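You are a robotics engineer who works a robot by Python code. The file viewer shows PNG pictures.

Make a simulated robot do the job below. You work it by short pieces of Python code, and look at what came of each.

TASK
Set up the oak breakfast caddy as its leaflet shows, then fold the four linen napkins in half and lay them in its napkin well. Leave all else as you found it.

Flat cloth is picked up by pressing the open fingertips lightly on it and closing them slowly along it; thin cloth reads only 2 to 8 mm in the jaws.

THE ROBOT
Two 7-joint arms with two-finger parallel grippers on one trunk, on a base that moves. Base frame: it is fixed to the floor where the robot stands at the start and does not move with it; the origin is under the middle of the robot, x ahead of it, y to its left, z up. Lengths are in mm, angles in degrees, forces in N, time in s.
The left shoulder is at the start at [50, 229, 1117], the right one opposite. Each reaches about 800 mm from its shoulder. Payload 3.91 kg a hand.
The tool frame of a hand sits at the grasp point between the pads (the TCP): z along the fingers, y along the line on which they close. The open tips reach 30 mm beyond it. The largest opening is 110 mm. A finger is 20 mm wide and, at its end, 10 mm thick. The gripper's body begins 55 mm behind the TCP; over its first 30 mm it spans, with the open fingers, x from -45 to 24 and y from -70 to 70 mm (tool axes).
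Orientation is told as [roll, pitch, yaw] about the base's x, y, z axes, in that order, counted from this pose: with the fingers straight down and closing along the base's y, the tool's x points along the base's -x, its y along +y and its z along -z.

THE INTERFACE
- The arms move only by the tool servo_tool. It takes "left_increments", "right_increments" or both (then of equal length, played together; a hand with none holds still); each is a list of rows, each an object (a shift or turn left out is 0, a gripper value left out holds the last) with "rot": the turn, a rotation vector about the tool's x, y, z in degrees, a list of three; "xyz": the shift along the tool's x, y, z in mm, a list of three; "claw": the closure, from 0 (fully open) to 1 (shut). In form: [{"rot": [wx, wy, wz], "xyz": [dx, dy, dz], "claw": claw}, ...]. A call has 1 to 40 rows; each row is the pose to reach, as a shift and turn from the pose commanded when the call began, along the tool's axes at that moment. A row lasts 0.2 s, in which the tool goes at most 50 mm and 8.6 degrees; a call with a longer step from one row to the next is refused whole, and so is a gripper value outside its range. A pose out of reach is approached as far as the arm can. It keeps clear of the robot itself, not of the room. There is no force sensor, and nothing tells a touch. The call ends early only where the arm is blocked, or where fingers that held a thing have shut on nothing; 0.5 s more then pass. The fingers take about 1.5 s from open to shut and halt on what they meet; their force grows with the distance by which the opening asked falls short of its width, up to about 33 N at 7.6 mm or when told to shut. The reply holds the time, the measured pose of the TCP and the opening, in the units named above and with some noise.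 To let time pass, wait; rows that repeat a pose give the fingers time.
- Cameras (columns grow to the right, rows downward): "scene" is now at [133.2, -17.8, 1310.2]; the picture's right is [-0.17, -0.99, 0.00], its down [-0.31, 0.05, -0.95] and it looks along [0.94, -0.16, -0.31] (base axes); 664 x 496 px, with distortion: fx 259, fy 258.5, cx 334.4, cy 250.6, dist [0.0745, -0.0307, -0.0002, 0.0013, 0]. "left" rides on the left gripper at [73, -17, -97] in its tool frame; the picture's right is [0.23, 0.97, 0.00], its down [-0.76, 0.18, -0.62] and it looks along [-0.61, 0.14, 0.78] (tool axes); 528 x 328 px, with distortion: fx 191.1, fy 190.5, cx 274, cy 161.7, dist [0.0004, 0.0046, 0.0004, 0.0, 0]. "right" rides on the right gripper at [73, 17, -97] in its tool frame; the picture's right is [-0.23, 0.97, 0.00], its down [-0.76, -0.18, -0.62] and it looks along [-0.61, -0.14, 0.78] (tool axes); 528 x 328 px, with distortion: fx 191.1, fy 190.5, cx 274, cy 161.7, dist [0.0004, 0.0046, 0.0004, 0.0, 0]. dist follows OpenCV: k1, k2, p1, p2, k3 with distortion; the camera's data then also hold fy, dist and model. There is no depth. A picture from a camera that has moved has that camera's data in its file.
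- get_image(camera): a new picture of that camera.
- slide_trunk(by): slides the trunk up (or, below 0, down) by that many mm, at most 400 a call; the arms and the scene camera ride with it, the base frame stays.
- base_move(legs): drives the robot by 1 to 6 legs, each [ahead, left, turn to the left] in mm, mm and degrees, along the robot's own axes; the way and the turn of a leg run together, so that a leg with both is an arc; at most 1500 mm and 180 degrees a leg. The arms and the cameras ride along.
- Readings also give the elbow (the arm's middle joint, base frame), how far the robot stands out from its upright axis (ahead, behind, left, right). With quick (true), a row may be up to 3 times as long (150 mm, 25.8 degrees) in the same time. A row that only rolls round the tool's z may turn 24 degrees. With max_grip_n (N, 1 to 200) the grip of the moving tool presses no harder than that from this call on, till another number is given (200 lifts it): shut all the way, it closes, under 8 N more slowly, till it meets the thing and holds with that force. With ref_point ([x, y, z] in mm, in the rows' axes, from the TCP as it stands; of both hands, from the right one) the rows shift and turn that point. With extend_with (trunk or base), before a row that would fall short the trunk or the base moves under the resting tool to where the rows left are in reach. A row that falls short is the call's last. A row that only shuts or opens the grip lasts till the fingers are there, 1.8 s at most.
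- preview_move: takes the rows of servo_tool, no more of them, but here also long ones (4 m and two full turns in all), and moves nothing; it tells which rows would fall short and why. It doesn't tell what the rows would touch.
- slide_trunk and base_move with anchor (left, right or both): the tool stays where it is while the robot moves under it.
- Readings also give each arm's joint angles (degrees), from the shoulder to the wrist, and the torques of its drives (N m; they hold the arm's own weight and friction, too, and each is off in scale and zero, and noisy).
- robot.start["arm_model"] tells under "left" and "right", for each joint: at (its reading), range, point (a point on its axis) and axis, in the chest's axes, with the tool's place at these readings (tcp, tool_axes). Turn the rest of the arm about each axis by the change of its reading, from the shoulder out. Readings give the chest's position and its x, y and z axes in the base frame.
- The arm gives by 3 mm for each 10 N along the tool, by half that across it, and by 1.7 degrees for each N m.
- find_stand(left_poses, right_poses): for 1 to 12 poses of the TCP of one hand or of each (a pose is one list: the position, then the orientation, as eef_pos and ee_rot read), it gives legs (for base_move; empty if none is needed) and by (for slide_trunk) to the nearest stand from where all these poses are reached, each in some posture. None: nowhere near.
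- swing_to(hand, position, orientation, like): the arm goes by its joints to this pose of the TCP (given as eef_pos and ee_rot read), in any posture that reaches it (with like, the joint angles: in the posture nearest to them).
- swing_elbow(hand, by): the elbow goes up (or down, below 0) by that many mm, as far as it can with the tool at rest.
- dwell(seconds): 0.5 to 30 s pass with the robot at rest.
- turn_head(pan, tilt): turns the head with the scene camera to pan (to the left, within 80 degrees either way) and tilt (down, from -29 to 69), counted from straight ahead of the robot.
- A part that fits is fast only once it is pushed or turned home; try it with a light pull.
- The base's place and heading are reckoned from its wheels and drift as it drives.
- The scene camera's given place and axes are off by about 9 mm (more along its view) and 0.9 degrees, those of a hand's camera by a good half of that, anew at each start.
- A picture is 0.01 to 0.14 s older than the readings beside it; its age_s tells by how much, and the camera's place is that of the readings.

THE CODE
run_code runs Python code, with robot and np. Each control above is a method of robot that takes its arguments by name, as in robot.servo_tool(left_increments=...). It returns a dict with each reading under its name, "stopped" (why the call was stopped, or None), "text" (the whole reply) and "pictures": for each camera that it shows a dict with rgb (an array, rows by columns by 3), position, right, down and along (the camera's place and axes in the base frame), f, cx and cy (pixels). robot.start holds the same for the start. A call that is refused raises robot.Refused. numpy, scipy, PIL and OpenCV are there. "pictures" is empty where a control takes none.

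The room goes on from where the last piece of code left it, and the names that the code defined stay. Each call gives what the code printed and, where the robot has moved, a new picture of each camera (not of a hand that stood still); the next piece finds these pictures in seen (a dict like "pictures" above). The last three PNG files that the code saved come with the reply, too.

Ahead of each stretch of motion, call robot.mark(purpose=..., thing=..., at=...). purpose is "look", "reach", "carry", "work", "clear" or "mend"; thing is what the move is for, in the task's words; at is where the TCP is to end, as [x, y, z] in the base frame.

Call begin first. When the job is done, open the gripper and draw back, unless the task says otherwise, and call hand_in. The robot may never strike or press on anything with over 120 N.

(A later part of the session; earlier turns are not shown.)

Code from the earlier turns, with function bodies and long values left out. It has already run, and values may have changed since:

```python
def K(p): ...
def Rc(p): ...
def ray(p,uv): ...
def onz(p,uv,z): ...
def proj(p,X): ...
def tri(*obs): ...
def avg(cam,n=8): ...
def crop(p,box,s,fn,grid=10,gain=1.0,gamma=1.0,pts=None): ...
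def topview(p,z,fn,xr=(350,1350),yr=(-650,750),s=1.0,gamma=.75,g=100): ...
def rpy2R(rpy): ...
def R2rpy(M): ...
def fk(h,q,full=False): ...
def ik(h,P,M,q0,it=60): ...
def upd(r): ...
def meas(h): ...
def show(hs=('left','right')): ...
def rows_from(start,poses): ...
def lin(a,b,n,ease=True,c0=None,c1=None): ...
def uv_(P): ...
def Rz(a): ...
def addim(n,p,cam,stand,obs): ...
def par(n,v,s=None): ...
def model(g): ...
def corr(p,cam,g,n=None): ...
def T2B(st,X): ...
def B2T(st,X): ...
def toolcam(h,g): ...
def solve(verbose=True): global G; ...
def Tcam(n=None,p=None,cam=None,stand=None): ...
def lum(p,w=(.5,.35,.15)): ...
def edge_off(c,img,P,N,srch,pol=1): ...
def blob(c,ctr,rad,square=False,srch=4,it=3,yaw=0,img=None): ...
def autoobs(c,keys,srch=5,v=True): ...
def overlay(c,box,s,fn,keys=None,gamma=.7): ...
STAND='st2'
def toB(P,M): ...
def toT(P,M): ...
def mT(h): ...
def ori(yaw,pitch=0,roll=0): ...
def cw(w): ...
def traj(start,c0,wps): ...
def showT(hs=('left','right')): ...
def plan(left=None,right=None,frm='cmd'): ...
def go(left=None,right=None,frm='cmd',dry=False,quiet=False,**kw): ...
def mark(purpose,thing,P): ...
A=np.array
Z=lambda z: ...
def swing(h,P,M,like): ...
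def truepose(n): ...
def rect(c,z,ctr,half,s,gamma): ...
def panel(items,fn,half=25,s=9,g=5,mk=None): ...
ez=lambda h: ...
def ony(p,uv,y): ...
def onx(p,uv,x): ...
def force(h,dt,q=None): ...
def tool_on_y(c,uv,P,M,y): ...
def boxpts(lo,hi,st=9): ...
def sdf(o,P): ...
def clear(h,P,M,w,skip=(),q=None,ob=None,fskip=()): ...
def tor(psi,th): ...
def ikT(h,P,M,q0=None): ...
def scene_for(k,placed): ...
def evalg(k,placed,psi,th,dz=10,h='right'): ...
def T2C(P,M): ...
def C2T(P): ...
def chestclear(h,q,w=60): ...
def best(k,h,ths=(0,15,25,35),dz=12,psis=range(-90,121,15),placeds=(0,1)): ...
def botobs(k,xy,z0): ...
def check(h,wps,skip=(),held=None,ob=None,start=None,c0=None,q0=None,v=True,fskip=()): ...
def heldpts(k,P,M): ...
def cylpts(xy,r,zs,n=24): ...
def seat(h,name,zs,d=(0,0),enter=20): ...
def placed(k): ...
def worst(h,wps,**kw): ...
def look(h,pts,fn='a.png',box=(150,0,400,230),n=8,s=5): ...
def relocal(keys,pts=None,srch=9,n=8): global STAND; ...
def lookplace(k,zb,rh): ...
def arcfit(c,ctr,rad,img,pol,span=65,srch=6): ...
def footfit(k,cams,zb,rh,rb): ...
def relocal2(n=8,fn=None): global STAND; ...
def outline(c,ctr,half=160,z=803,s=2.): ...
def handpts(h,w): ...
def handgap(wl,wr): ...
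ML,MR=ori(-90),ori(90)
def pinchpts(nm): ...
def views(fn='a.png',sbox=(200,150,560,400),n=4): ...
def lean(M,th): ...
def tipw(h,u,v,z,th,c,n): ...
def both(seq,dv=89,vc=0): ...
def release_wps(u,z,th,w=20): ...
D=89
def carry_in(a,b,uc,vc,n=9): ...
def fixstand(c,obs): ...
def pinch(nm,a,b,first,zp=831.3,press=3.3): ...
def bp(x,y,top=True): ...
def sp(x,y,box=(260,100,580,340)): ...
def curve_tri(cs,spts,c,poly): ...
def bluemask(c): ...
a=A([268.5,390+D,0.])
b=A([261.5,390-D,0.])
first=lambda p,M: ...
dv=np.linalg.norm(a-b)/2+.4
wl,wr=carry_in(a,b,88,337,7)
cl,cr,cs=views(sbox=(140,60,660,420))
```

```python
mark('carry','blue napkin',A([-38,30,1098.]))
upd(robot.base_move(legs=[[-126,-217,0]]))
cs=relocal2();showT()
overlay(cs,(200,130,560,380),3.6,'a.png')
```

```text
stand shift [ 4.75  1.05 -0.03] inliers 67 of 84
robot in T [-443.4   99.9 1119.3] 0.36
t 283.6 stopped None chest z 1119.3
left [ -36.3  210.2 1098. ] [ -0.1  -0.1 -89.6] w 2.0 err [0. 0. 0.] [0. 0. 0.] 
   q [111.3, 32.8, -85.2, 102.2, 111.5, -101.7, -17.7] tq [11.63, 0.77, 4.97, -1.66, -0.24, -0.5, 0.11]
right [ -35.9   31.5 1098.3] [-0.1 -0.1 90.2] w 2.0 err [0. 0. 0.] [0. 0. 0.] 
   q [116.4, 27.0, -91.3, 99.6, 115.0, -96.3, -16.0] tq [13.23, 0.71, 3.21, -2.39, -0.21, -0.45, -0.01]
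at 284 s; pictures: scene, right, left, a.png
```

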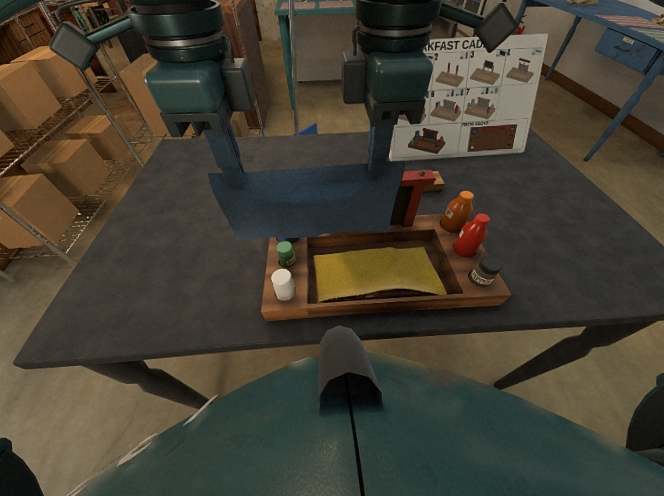

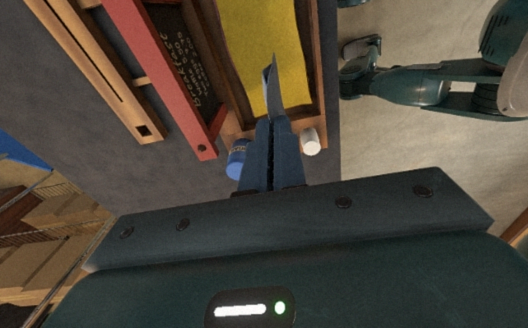

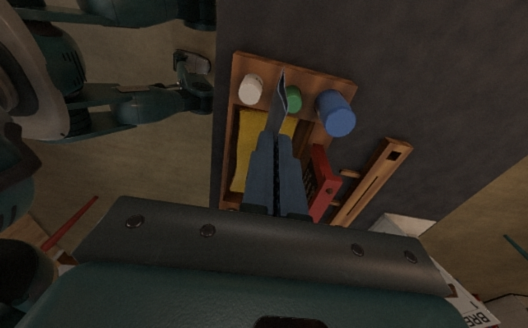

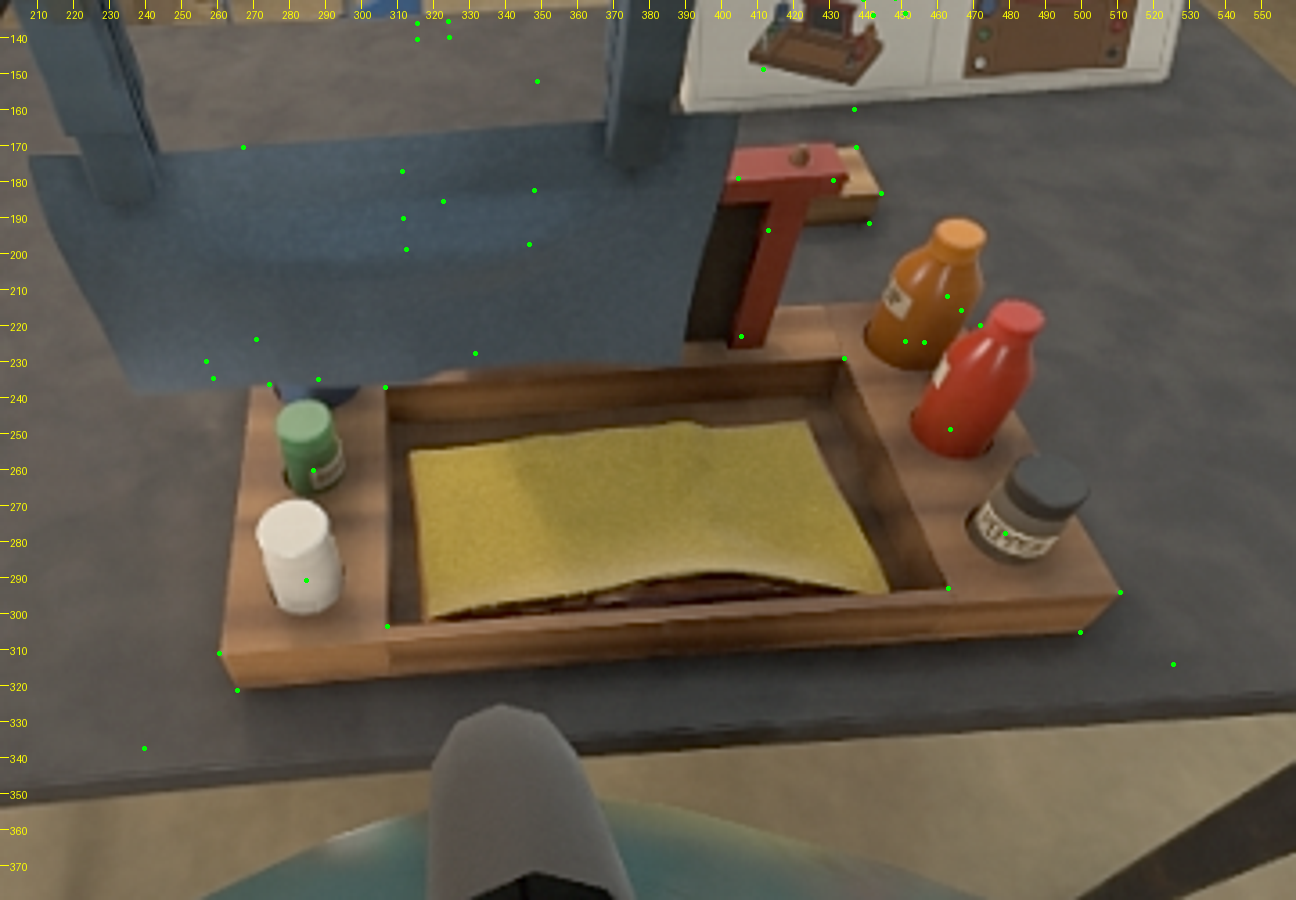

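```python
cl=Tcam(p=avg('left',4),cam='left',stand=STAND);cr=Tcam(p=avg('right',4),cam='right',stand=STAND)
print([onx(cs,p,-36).round(0) for p in[(207.5,173),(404.5,162),(237,238.5),(389,231)]])
crop(cr,(200,0,340,130),8,'b.png',grid=10,gamma=.7)
seq1=[(-8,1063,0,None,4),(16,1032,0,None,2),(35,992,0,None,2),(42,954,0,None,3)]
seq2=[(40,936,4,None,2),(16,907,11,None,3),(-19,879,16,None,3),(-50,853,20,None,3),(-66,836,21,None,2),(-70,824,21,None,2)]
w=both(seq1+seq2,dv=dv+.2,vc=0)
worst('left',w[0]);worst('right',w[1])
```

```text
[array([ -36.,  244., 1077.]), array([ -36.,   -5., 1079.]), array([-36., 245., 956.]), array([-36.,  -5., 951.])]
clear ((8.9, 'cf/finger'), 26) held None step 41 2.5 ik 0 margin 14 chest 62
clear ((8.9, 'cf/finger'), 26) held None step 41 2.5 ik 0 margin 7 chest 122
at 284 s; pictures: b.png
```

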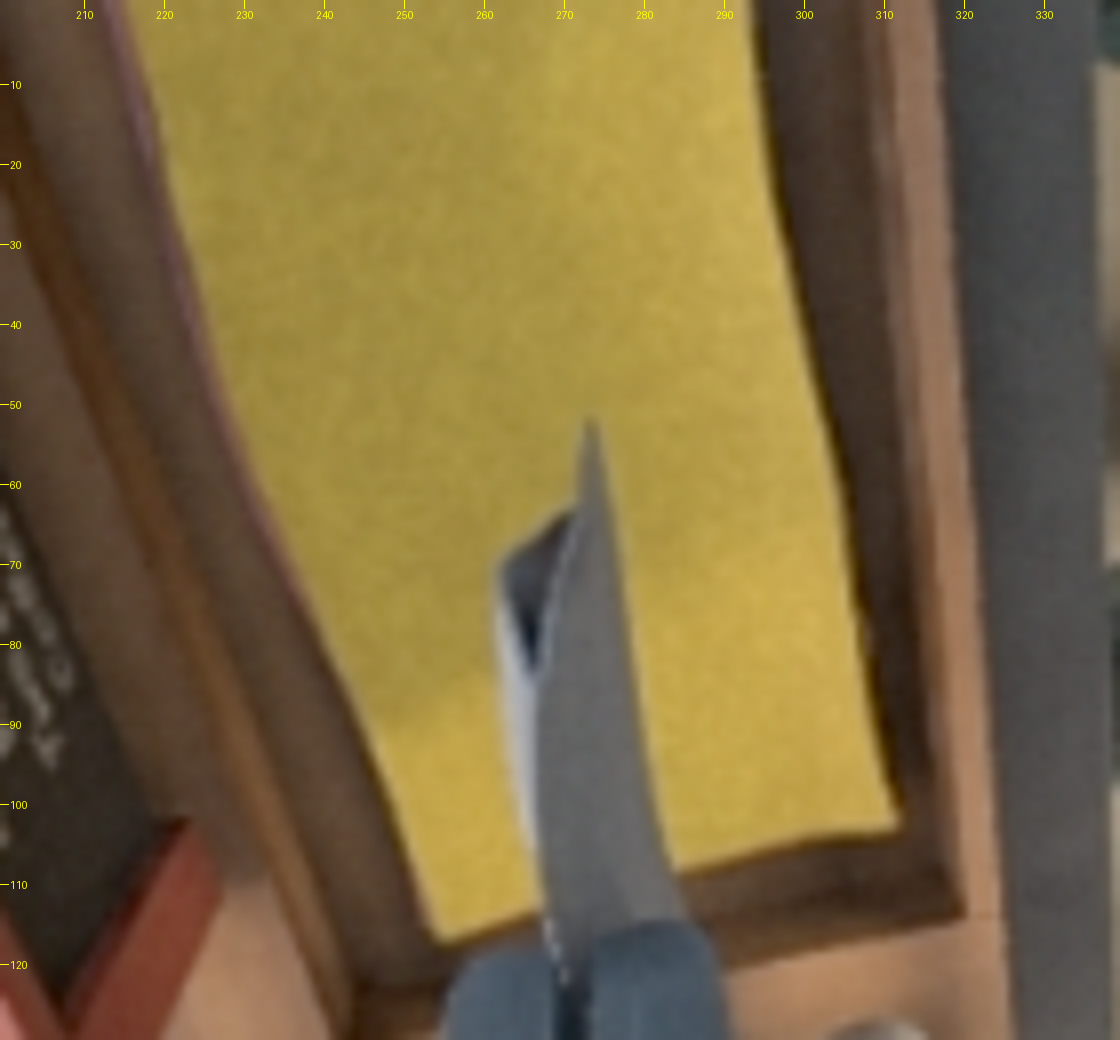

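```python
S=[(200+x/3.6-.5,130+y/3.6-.5) for x,y in[(430,618),(540,600),(620,588),(700,572),(760,573),(820,584)]]
curve_tri(cs,S,cr,[(292.5,0),(296,22),(301,45),(305,65),(308,88),(311.5,102)])
w=both(seq1+seq2,dv=dv+.2,vc=2)
mark('carry','blue napkin',w[1][-1][0])
r=go(left=w[0],right=w[1])
cl,cr,cs=views(sbox=(260,170,520,340))
```

```text
[-90. 121. 826.] 0.5 | [-86.  63. 830.] 0.0 | [-83.  20. 832.] 0.0 | [-79. -23. 836.] 0.1 | [-86. -52. 842.] 13.3 | [-100.  -76.  853.] 45.2 | 
t 290.1 stopped None chest z 1119.2
left [-81.6  91.1 852.1] [ 21.   -0.2 -90.2] w 2.0 err [-0.9 -0.6  0.1] [-0.2  0.  -0.2] 
   q [93.5, 10.1, -110.7, 116.9, 63.2, -77.5, 22.3] tq [10.82, 1.42, 4.32, 0.35, -0.14, -0.78, 0.08]
right [-81.3 -87.  852.1] [-21.   -0.1  90. ] w 2.0 err [-0.5  0.6  0.1] [ 0.1 -0.  -0. ] 
   q [90.7, 55.4, -112.8, 136.8, 52.0, -73.5, 0.1] tq [9.87, 0.81, 2.5, -0.17, -0.42, -0.83, -0.01]
at 290 s; pictures: scene, right, left, b.png, a.png
```

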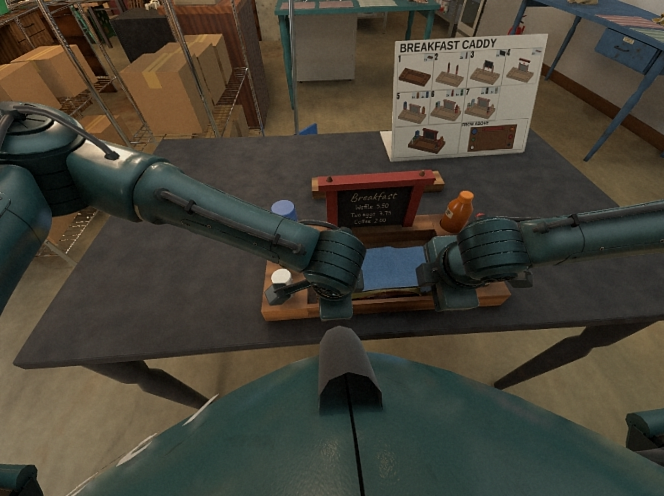

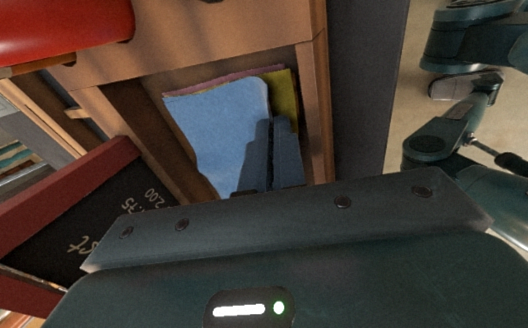

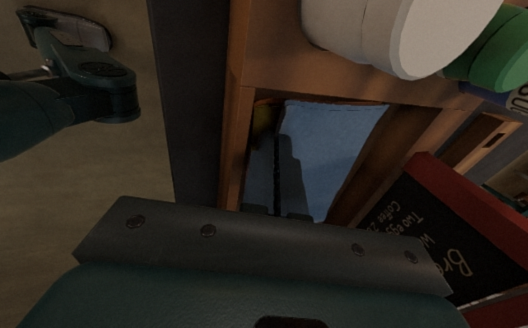

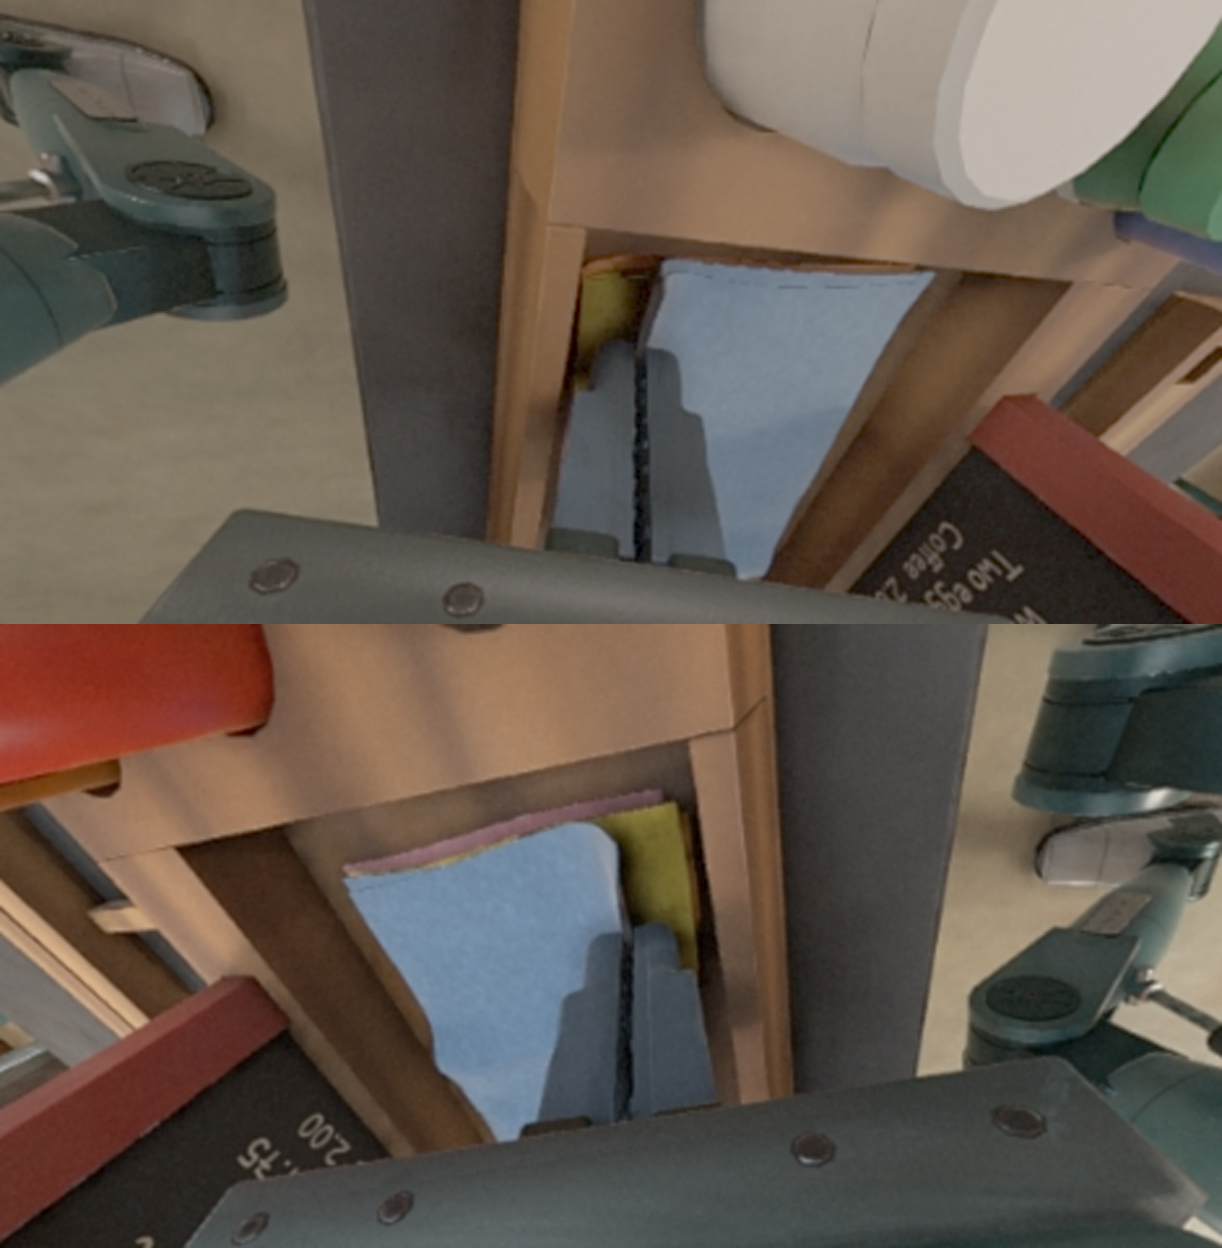

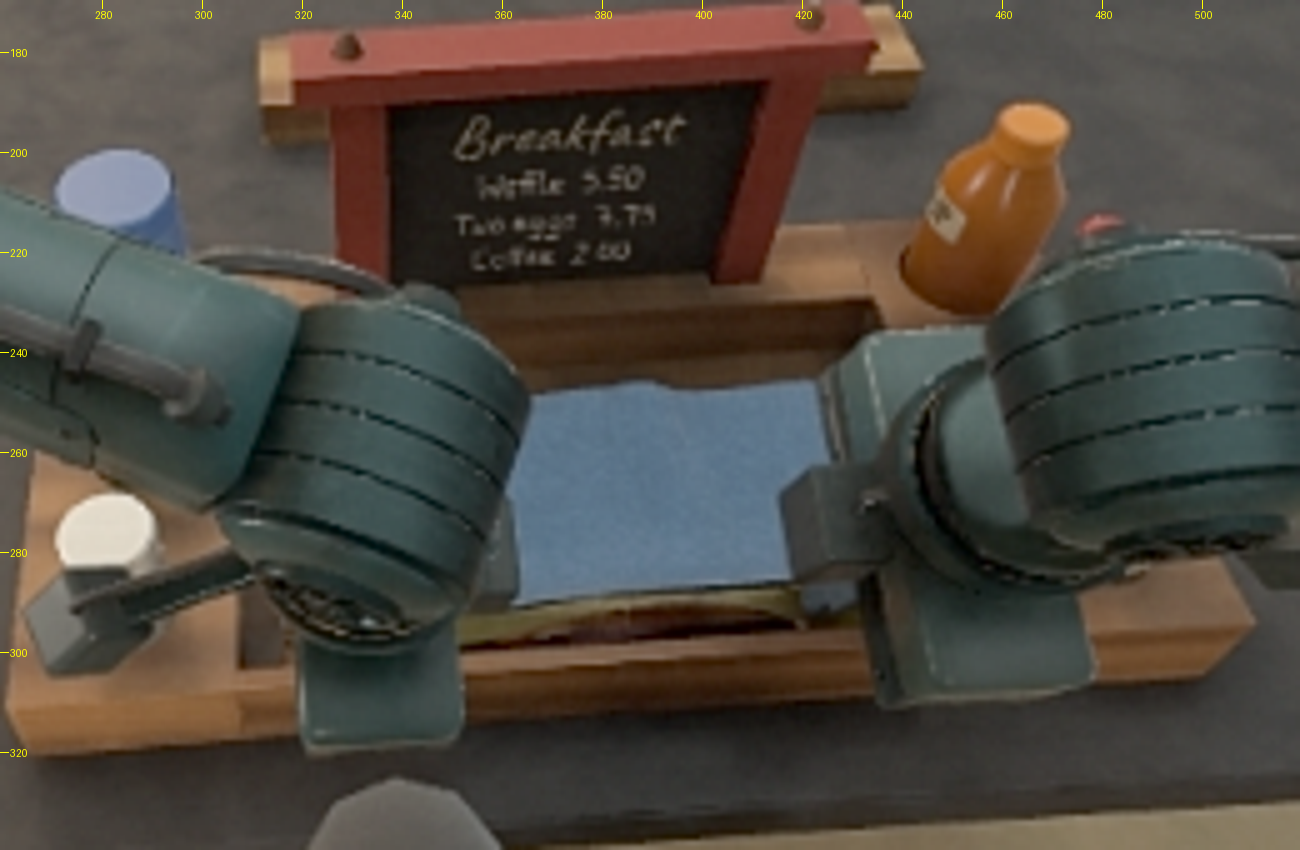

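```python
w=both([(-68.5,825,21,cw(16),1),(-68.5,825,21,None,1),(-80,863,19,None,3),(-76,917,8,None,3)],dv=dv+.2,vc=2)
worst('left',w[0]);worst('right',w[1])
mark('clear','blue napkin',w[1][-1][0])
r=go(left=w[0],right=w[1])
cl,cr,cs=views(sbox=(260,170,520,340))
```

```text
clear ((2.7, 'cf/finger'), 1) held None step 22 4.8 ik 0 margin 25 chest 59
clear ((2.7, 'cf/finger'), 1) held None step 22 4.8 ik 0 margin 4 chest 116
t 292.7 stopped None chest z 1119.1
left [-79.8  91.8 946.3] [  8.1  -0.3 -90. ] w 16.0 err [ 0.4  0.2 -0.4] [-0.3 -0.1 -0. ] 
   q [99.9, 14.7, -96.4, 112.2, 89.3, -83.5, 7.0] tq [11.19, 0.72, 5.57, -0.78, -0.3, -0.03, 0.08]
right [-80.2 -87.1 947. ] [-7.9  0.  90.1] w 16.0 err [-0.   0.5  0.3] [-0.   0.1  0.1] 
   q [104.3, 55.3, -102.2, 131.2, 88.1, -82.4, -13.9] tq [9.87, -1.2, 3.23, -0.79, -0.22, 0.02, 0.0]
at 293 s; pictures: scene, right, left, b.png, a.png
```

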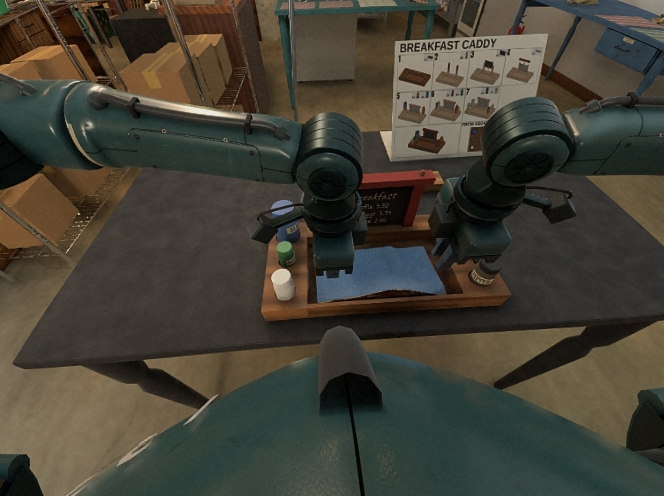

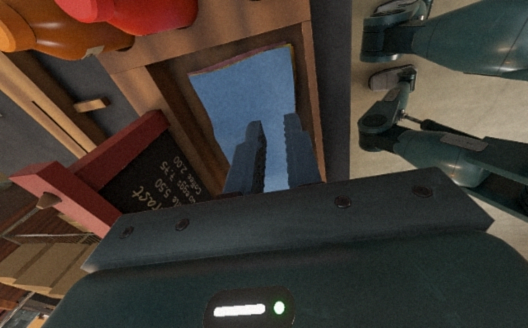

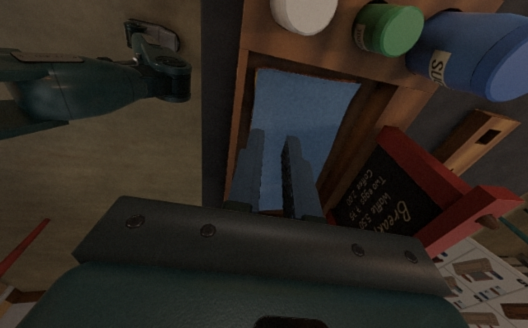

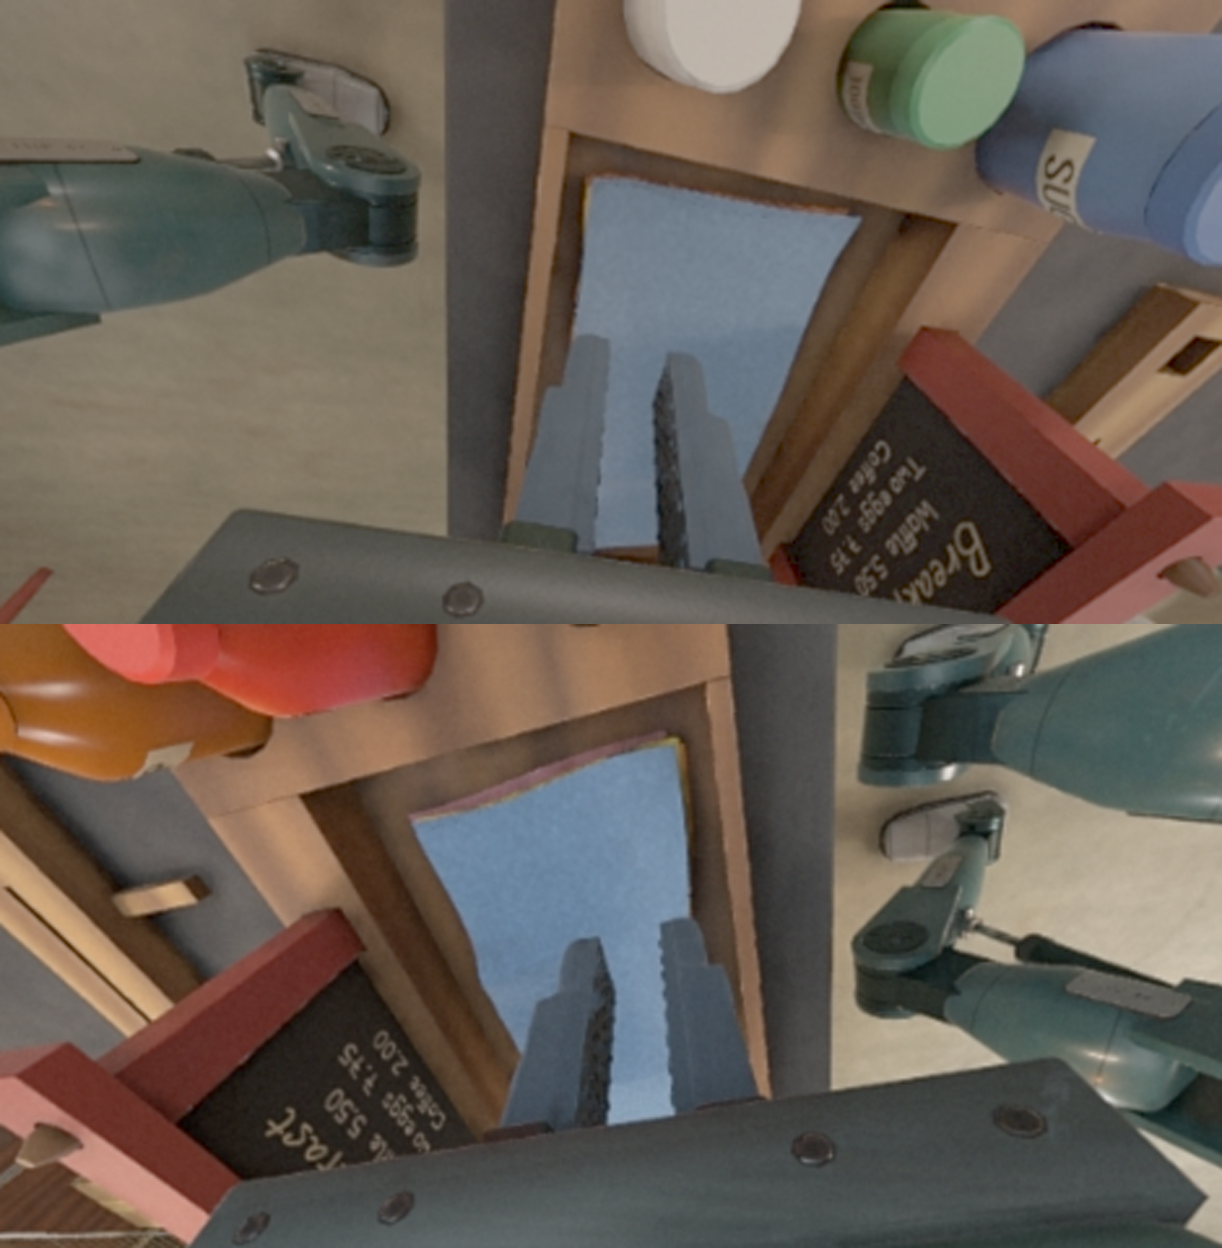

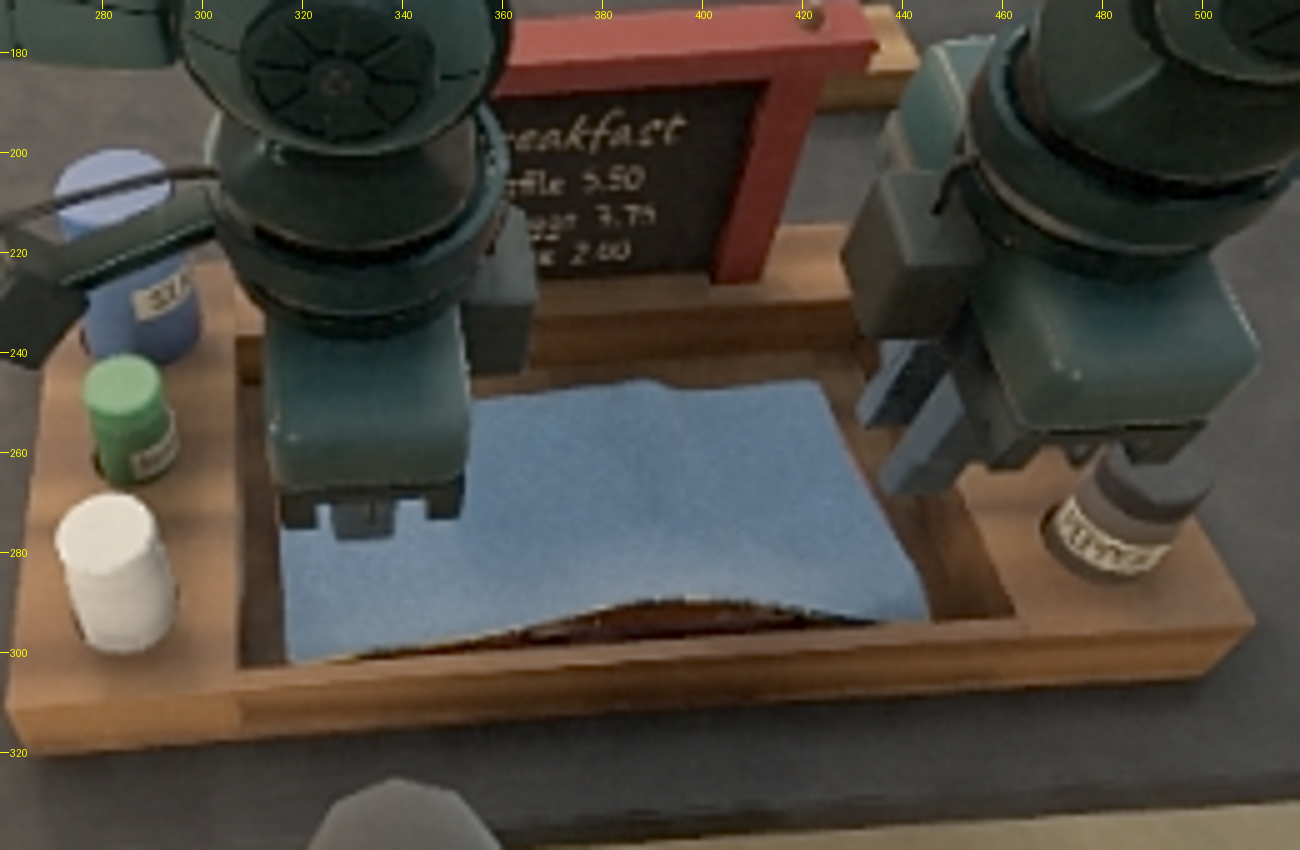

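```python
print([onx(cs,sp(*p,box=(260,170,520,340)),-81).round(0) for p in[(500,632),(620,603),(690,598),(780,605),(850,615)]])
wr=[tipw('right',-68,-42,885,6,cw(6),3),tipw('right',-66,-21,846,5,1,3),tipw('right',-70,-20,830,5,None,2),tipw('right',-76,-20,819,5,None,3)]
wl=[(A([-80,125,1000.]),lean(ML,4),cw(50),3),(A([-85,230,1065.]),ML,0,5)]
worst('right',wr);worst('left',wl)
try: print(handgap(wl,wr))
except Exception as e: print(e)
```

```text
[array([-81.,  42., 819.]), array([-81.,  -3., 835.]), array([-81., -29., 836.]), array([-81., -66., 826.]), array([-81., -96., 814.])]
clear ((9.1, 'floor/finger'), 11) held None step 22 0.8 ik 0 margin 14 chest 114
clear ((69.8, 'salt/finger'), 1) held None step 30 1.6 ik 0 margin 17 chest 94
hand gap 73
None
at 293 s; pictures: none, as the robot has not moved
```

```python
wr=[tipw('right',-68,-44,885,6,cw(6),3),tipw('right',-66,-23,846,5,1,3),tipw('right',-70,-22,830,5,None,2),tipw('right',-76,-22,819,5,None,3)]
mark('work','linen napkins',wr[-1][0])
r=go(left=wl,right=wr)
cl,cr,cs=views(sbox=(260,170,520,340))
```

```text
t 295.4 stopped None chest z 1119.3
left [ -84.4  230.1 1064.6] [  0.    0.1 -90. ] w 110.2 err [ 0.6  0.1 -0.4] [ 0.1 -0.  -0. ] 
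   q [109.9, 40.2, -85.8, 117.0, 111.4, -98.0, -11.7] tq [10.73, -0.49, 5.09, -1.98, -0.13, -0.07, 0.1]
right [-78.3 -21.7 848.1] [-4.9 -0.1 89.9] w 0.0 err [ 0.3  0.3 -0.8] [ 0.1  0.1 -0.1] 
   q [91.7, 39.2, -108.7, 123.1, 76.2, -74.1, -3.1] tq [11.72, -0.71, 3.66, 0.62, -0.19, -0.03, 0.02]
at 295 s; pictures: scene, right, left, b.png, a.png
```

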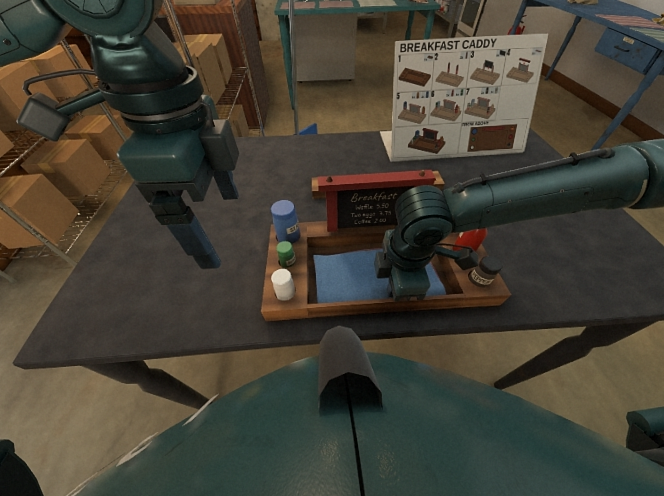

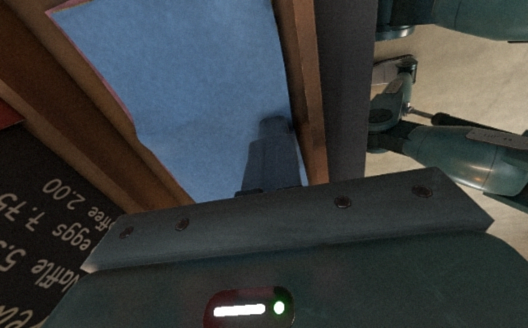

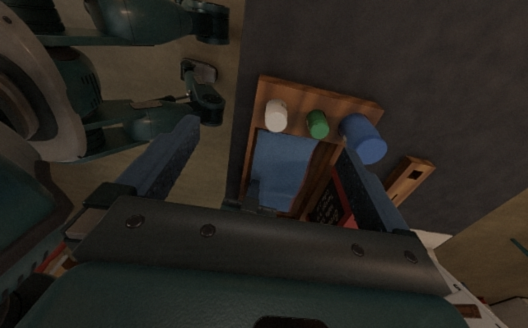

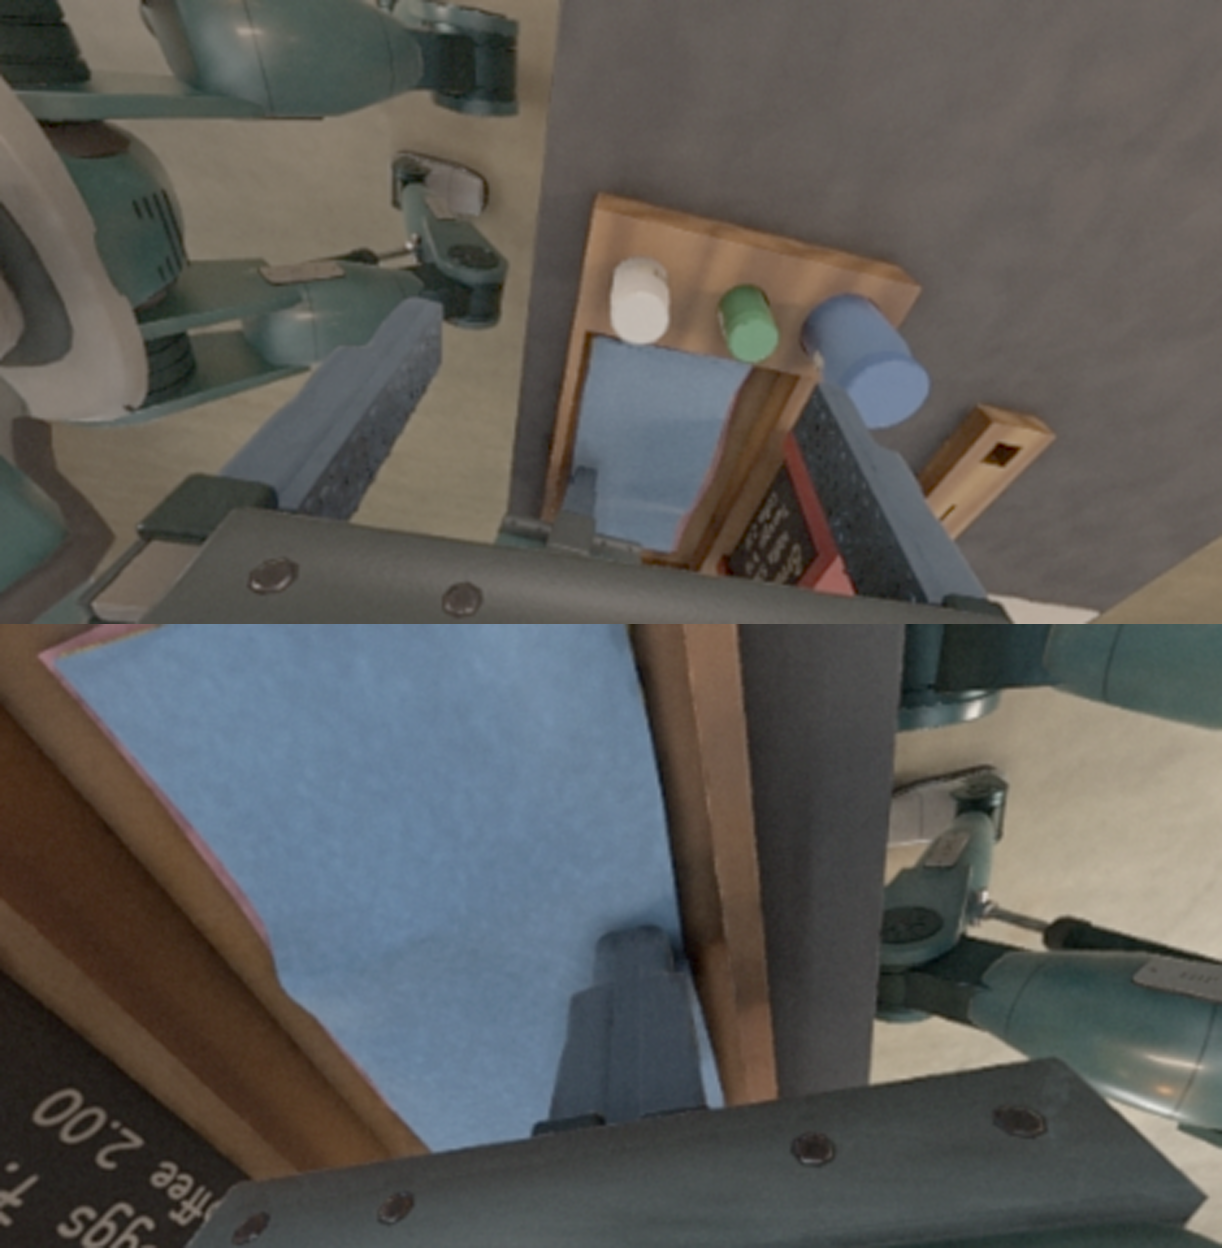

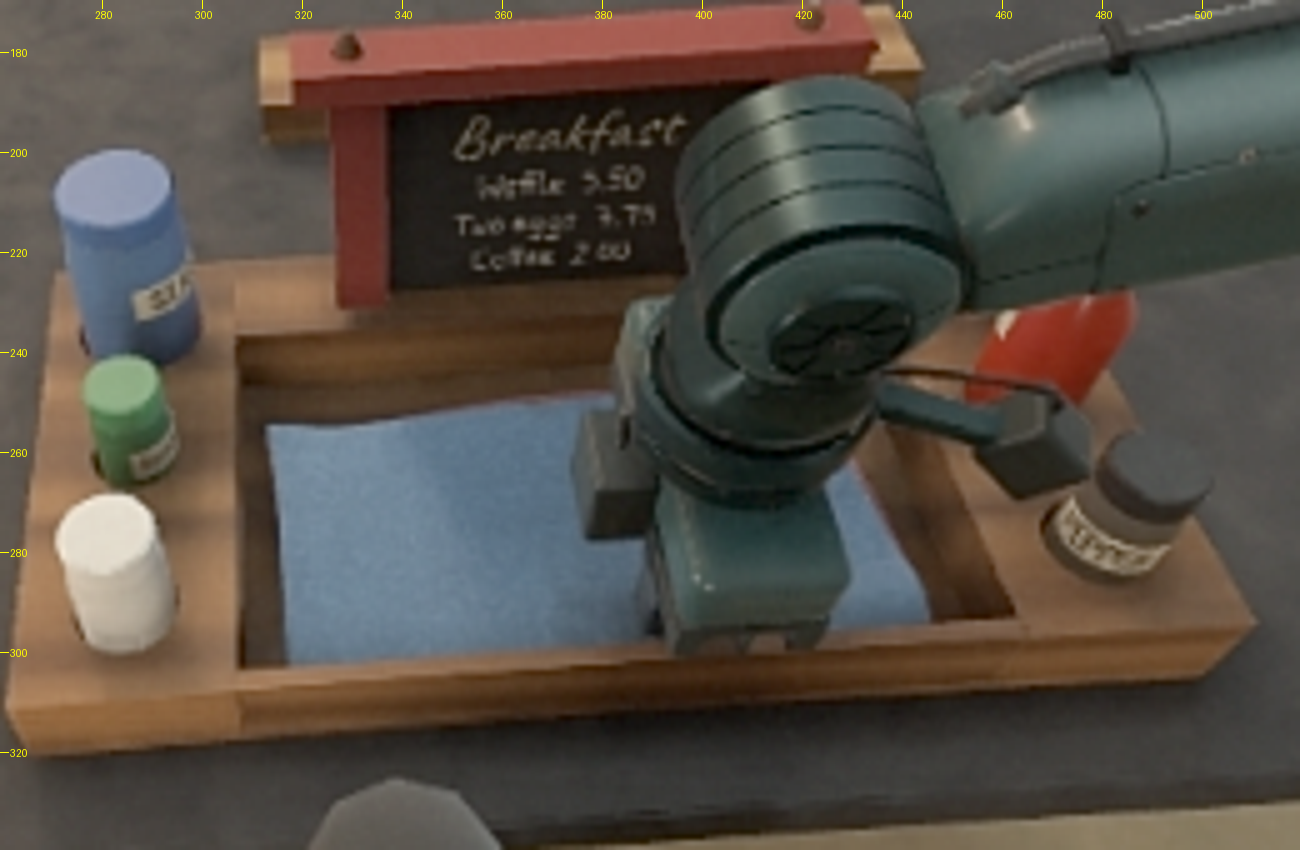

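```python
wr=[tipw('right',-76,-22,868,4,1,3),(A([-72,-60,985.]),lean(MR,2),cw(45),3),(A([-60,-190,1075.]),MR,0,5)]
worst('right',wr)
mark('clear','linen napkins',wr[-1][0])
r=go(right=wr)
cl,cr,cs=views(sbox=(250,150,530,340),n=8)
```

```text
clear ((14.8, 'cf/finger'), 1) held None step 38 0.8 ik 0 margin 11 chest 115
t 298.1 stopped None chest z 1119.8
right [ -59.8 -190.2 1074.9] [-0.1 -0.1 90.1] w 109.8 err [ 0.2 -0.2 -0.1] [ 0.1 -0.1  0.1] 
   q [116.1, 65.7, -92.8, 113.8, 108.6, -104.5, -39.4] tq [10.17, -3.55, 3.38, -1.76, -0.16, -0.14, 0.03]
at 298 s; pictures: scene, right, b.png, a.png
```

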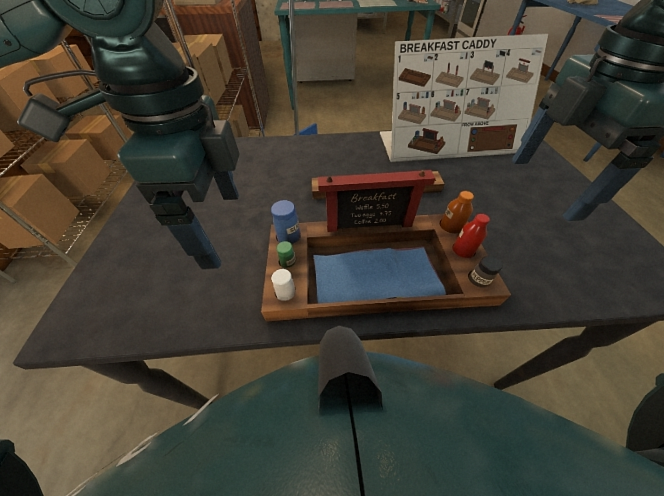

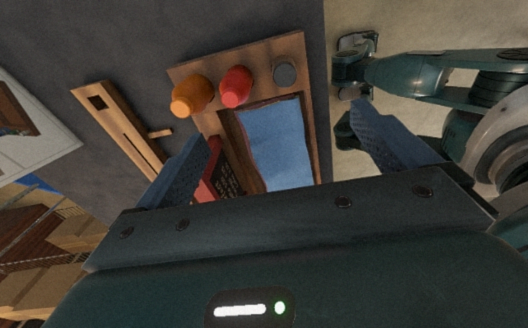

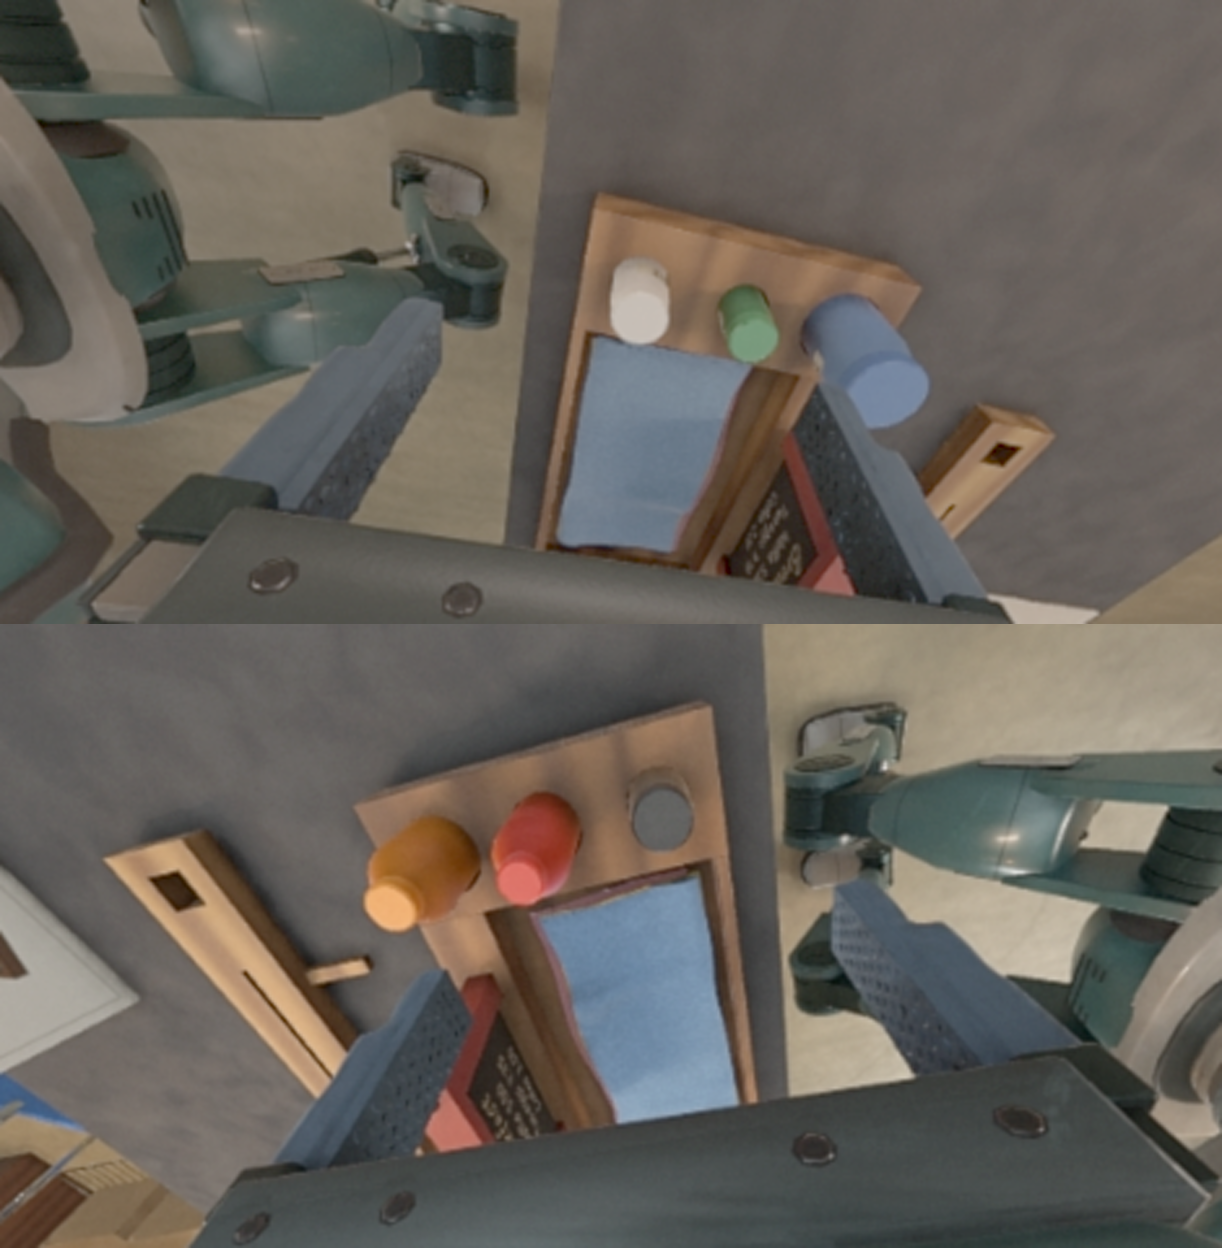

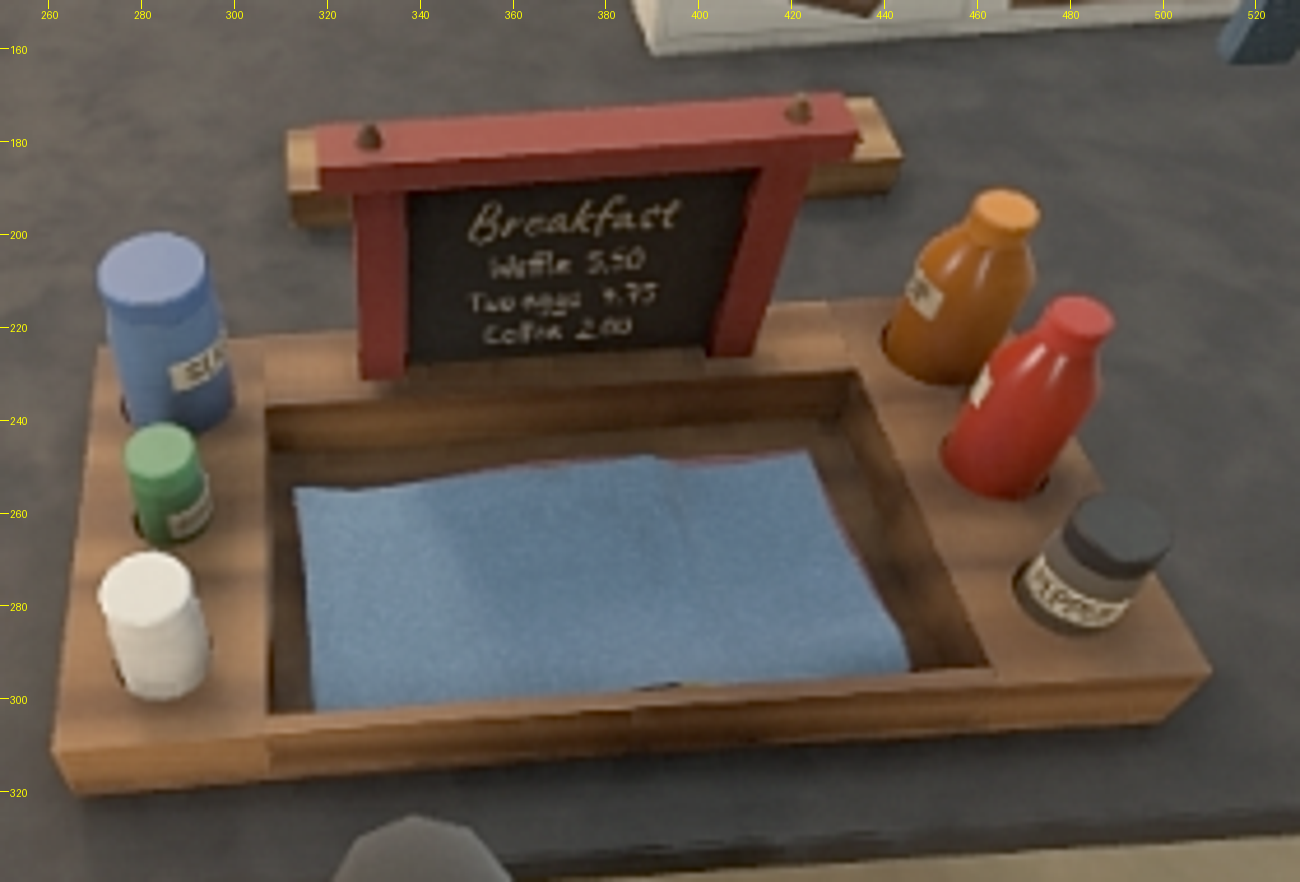

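```python
cs=Tcam(p=avg('scene',16),cam='scene',stand=STAND)
crop(cs,(380,28,556,168),7.4,'a.png',gamma=.9)
B=(250,150,530,340)
print('stack back corners',[onz(cs,sp(*p,box=B),815).round(0) for p in[(294,487),(808,452)]])
print('rail top front corners',[onx(cs,sp(*p,box=B),71).round(0) for p in[(321,168),(856,130)]])
print('front corners',onz(cl,bp(594,338),819).round(0),onz(cr,bp(699,878,False),819).round(0))
topview(cs,817,'b.png',(-130,130),(-250,250),2.5,50)
```

```text
stack back corners [array([ 35., 131., 815.]), array([  36., -119.,  815.])]
rail top front corners [array([ 71., 108., 972.]), array([  71., -107.,  975.])]
front corners [-92. 120. 819.] [ -91. -122.  819.]
at 298 s; pictures: a.png, b.png
```

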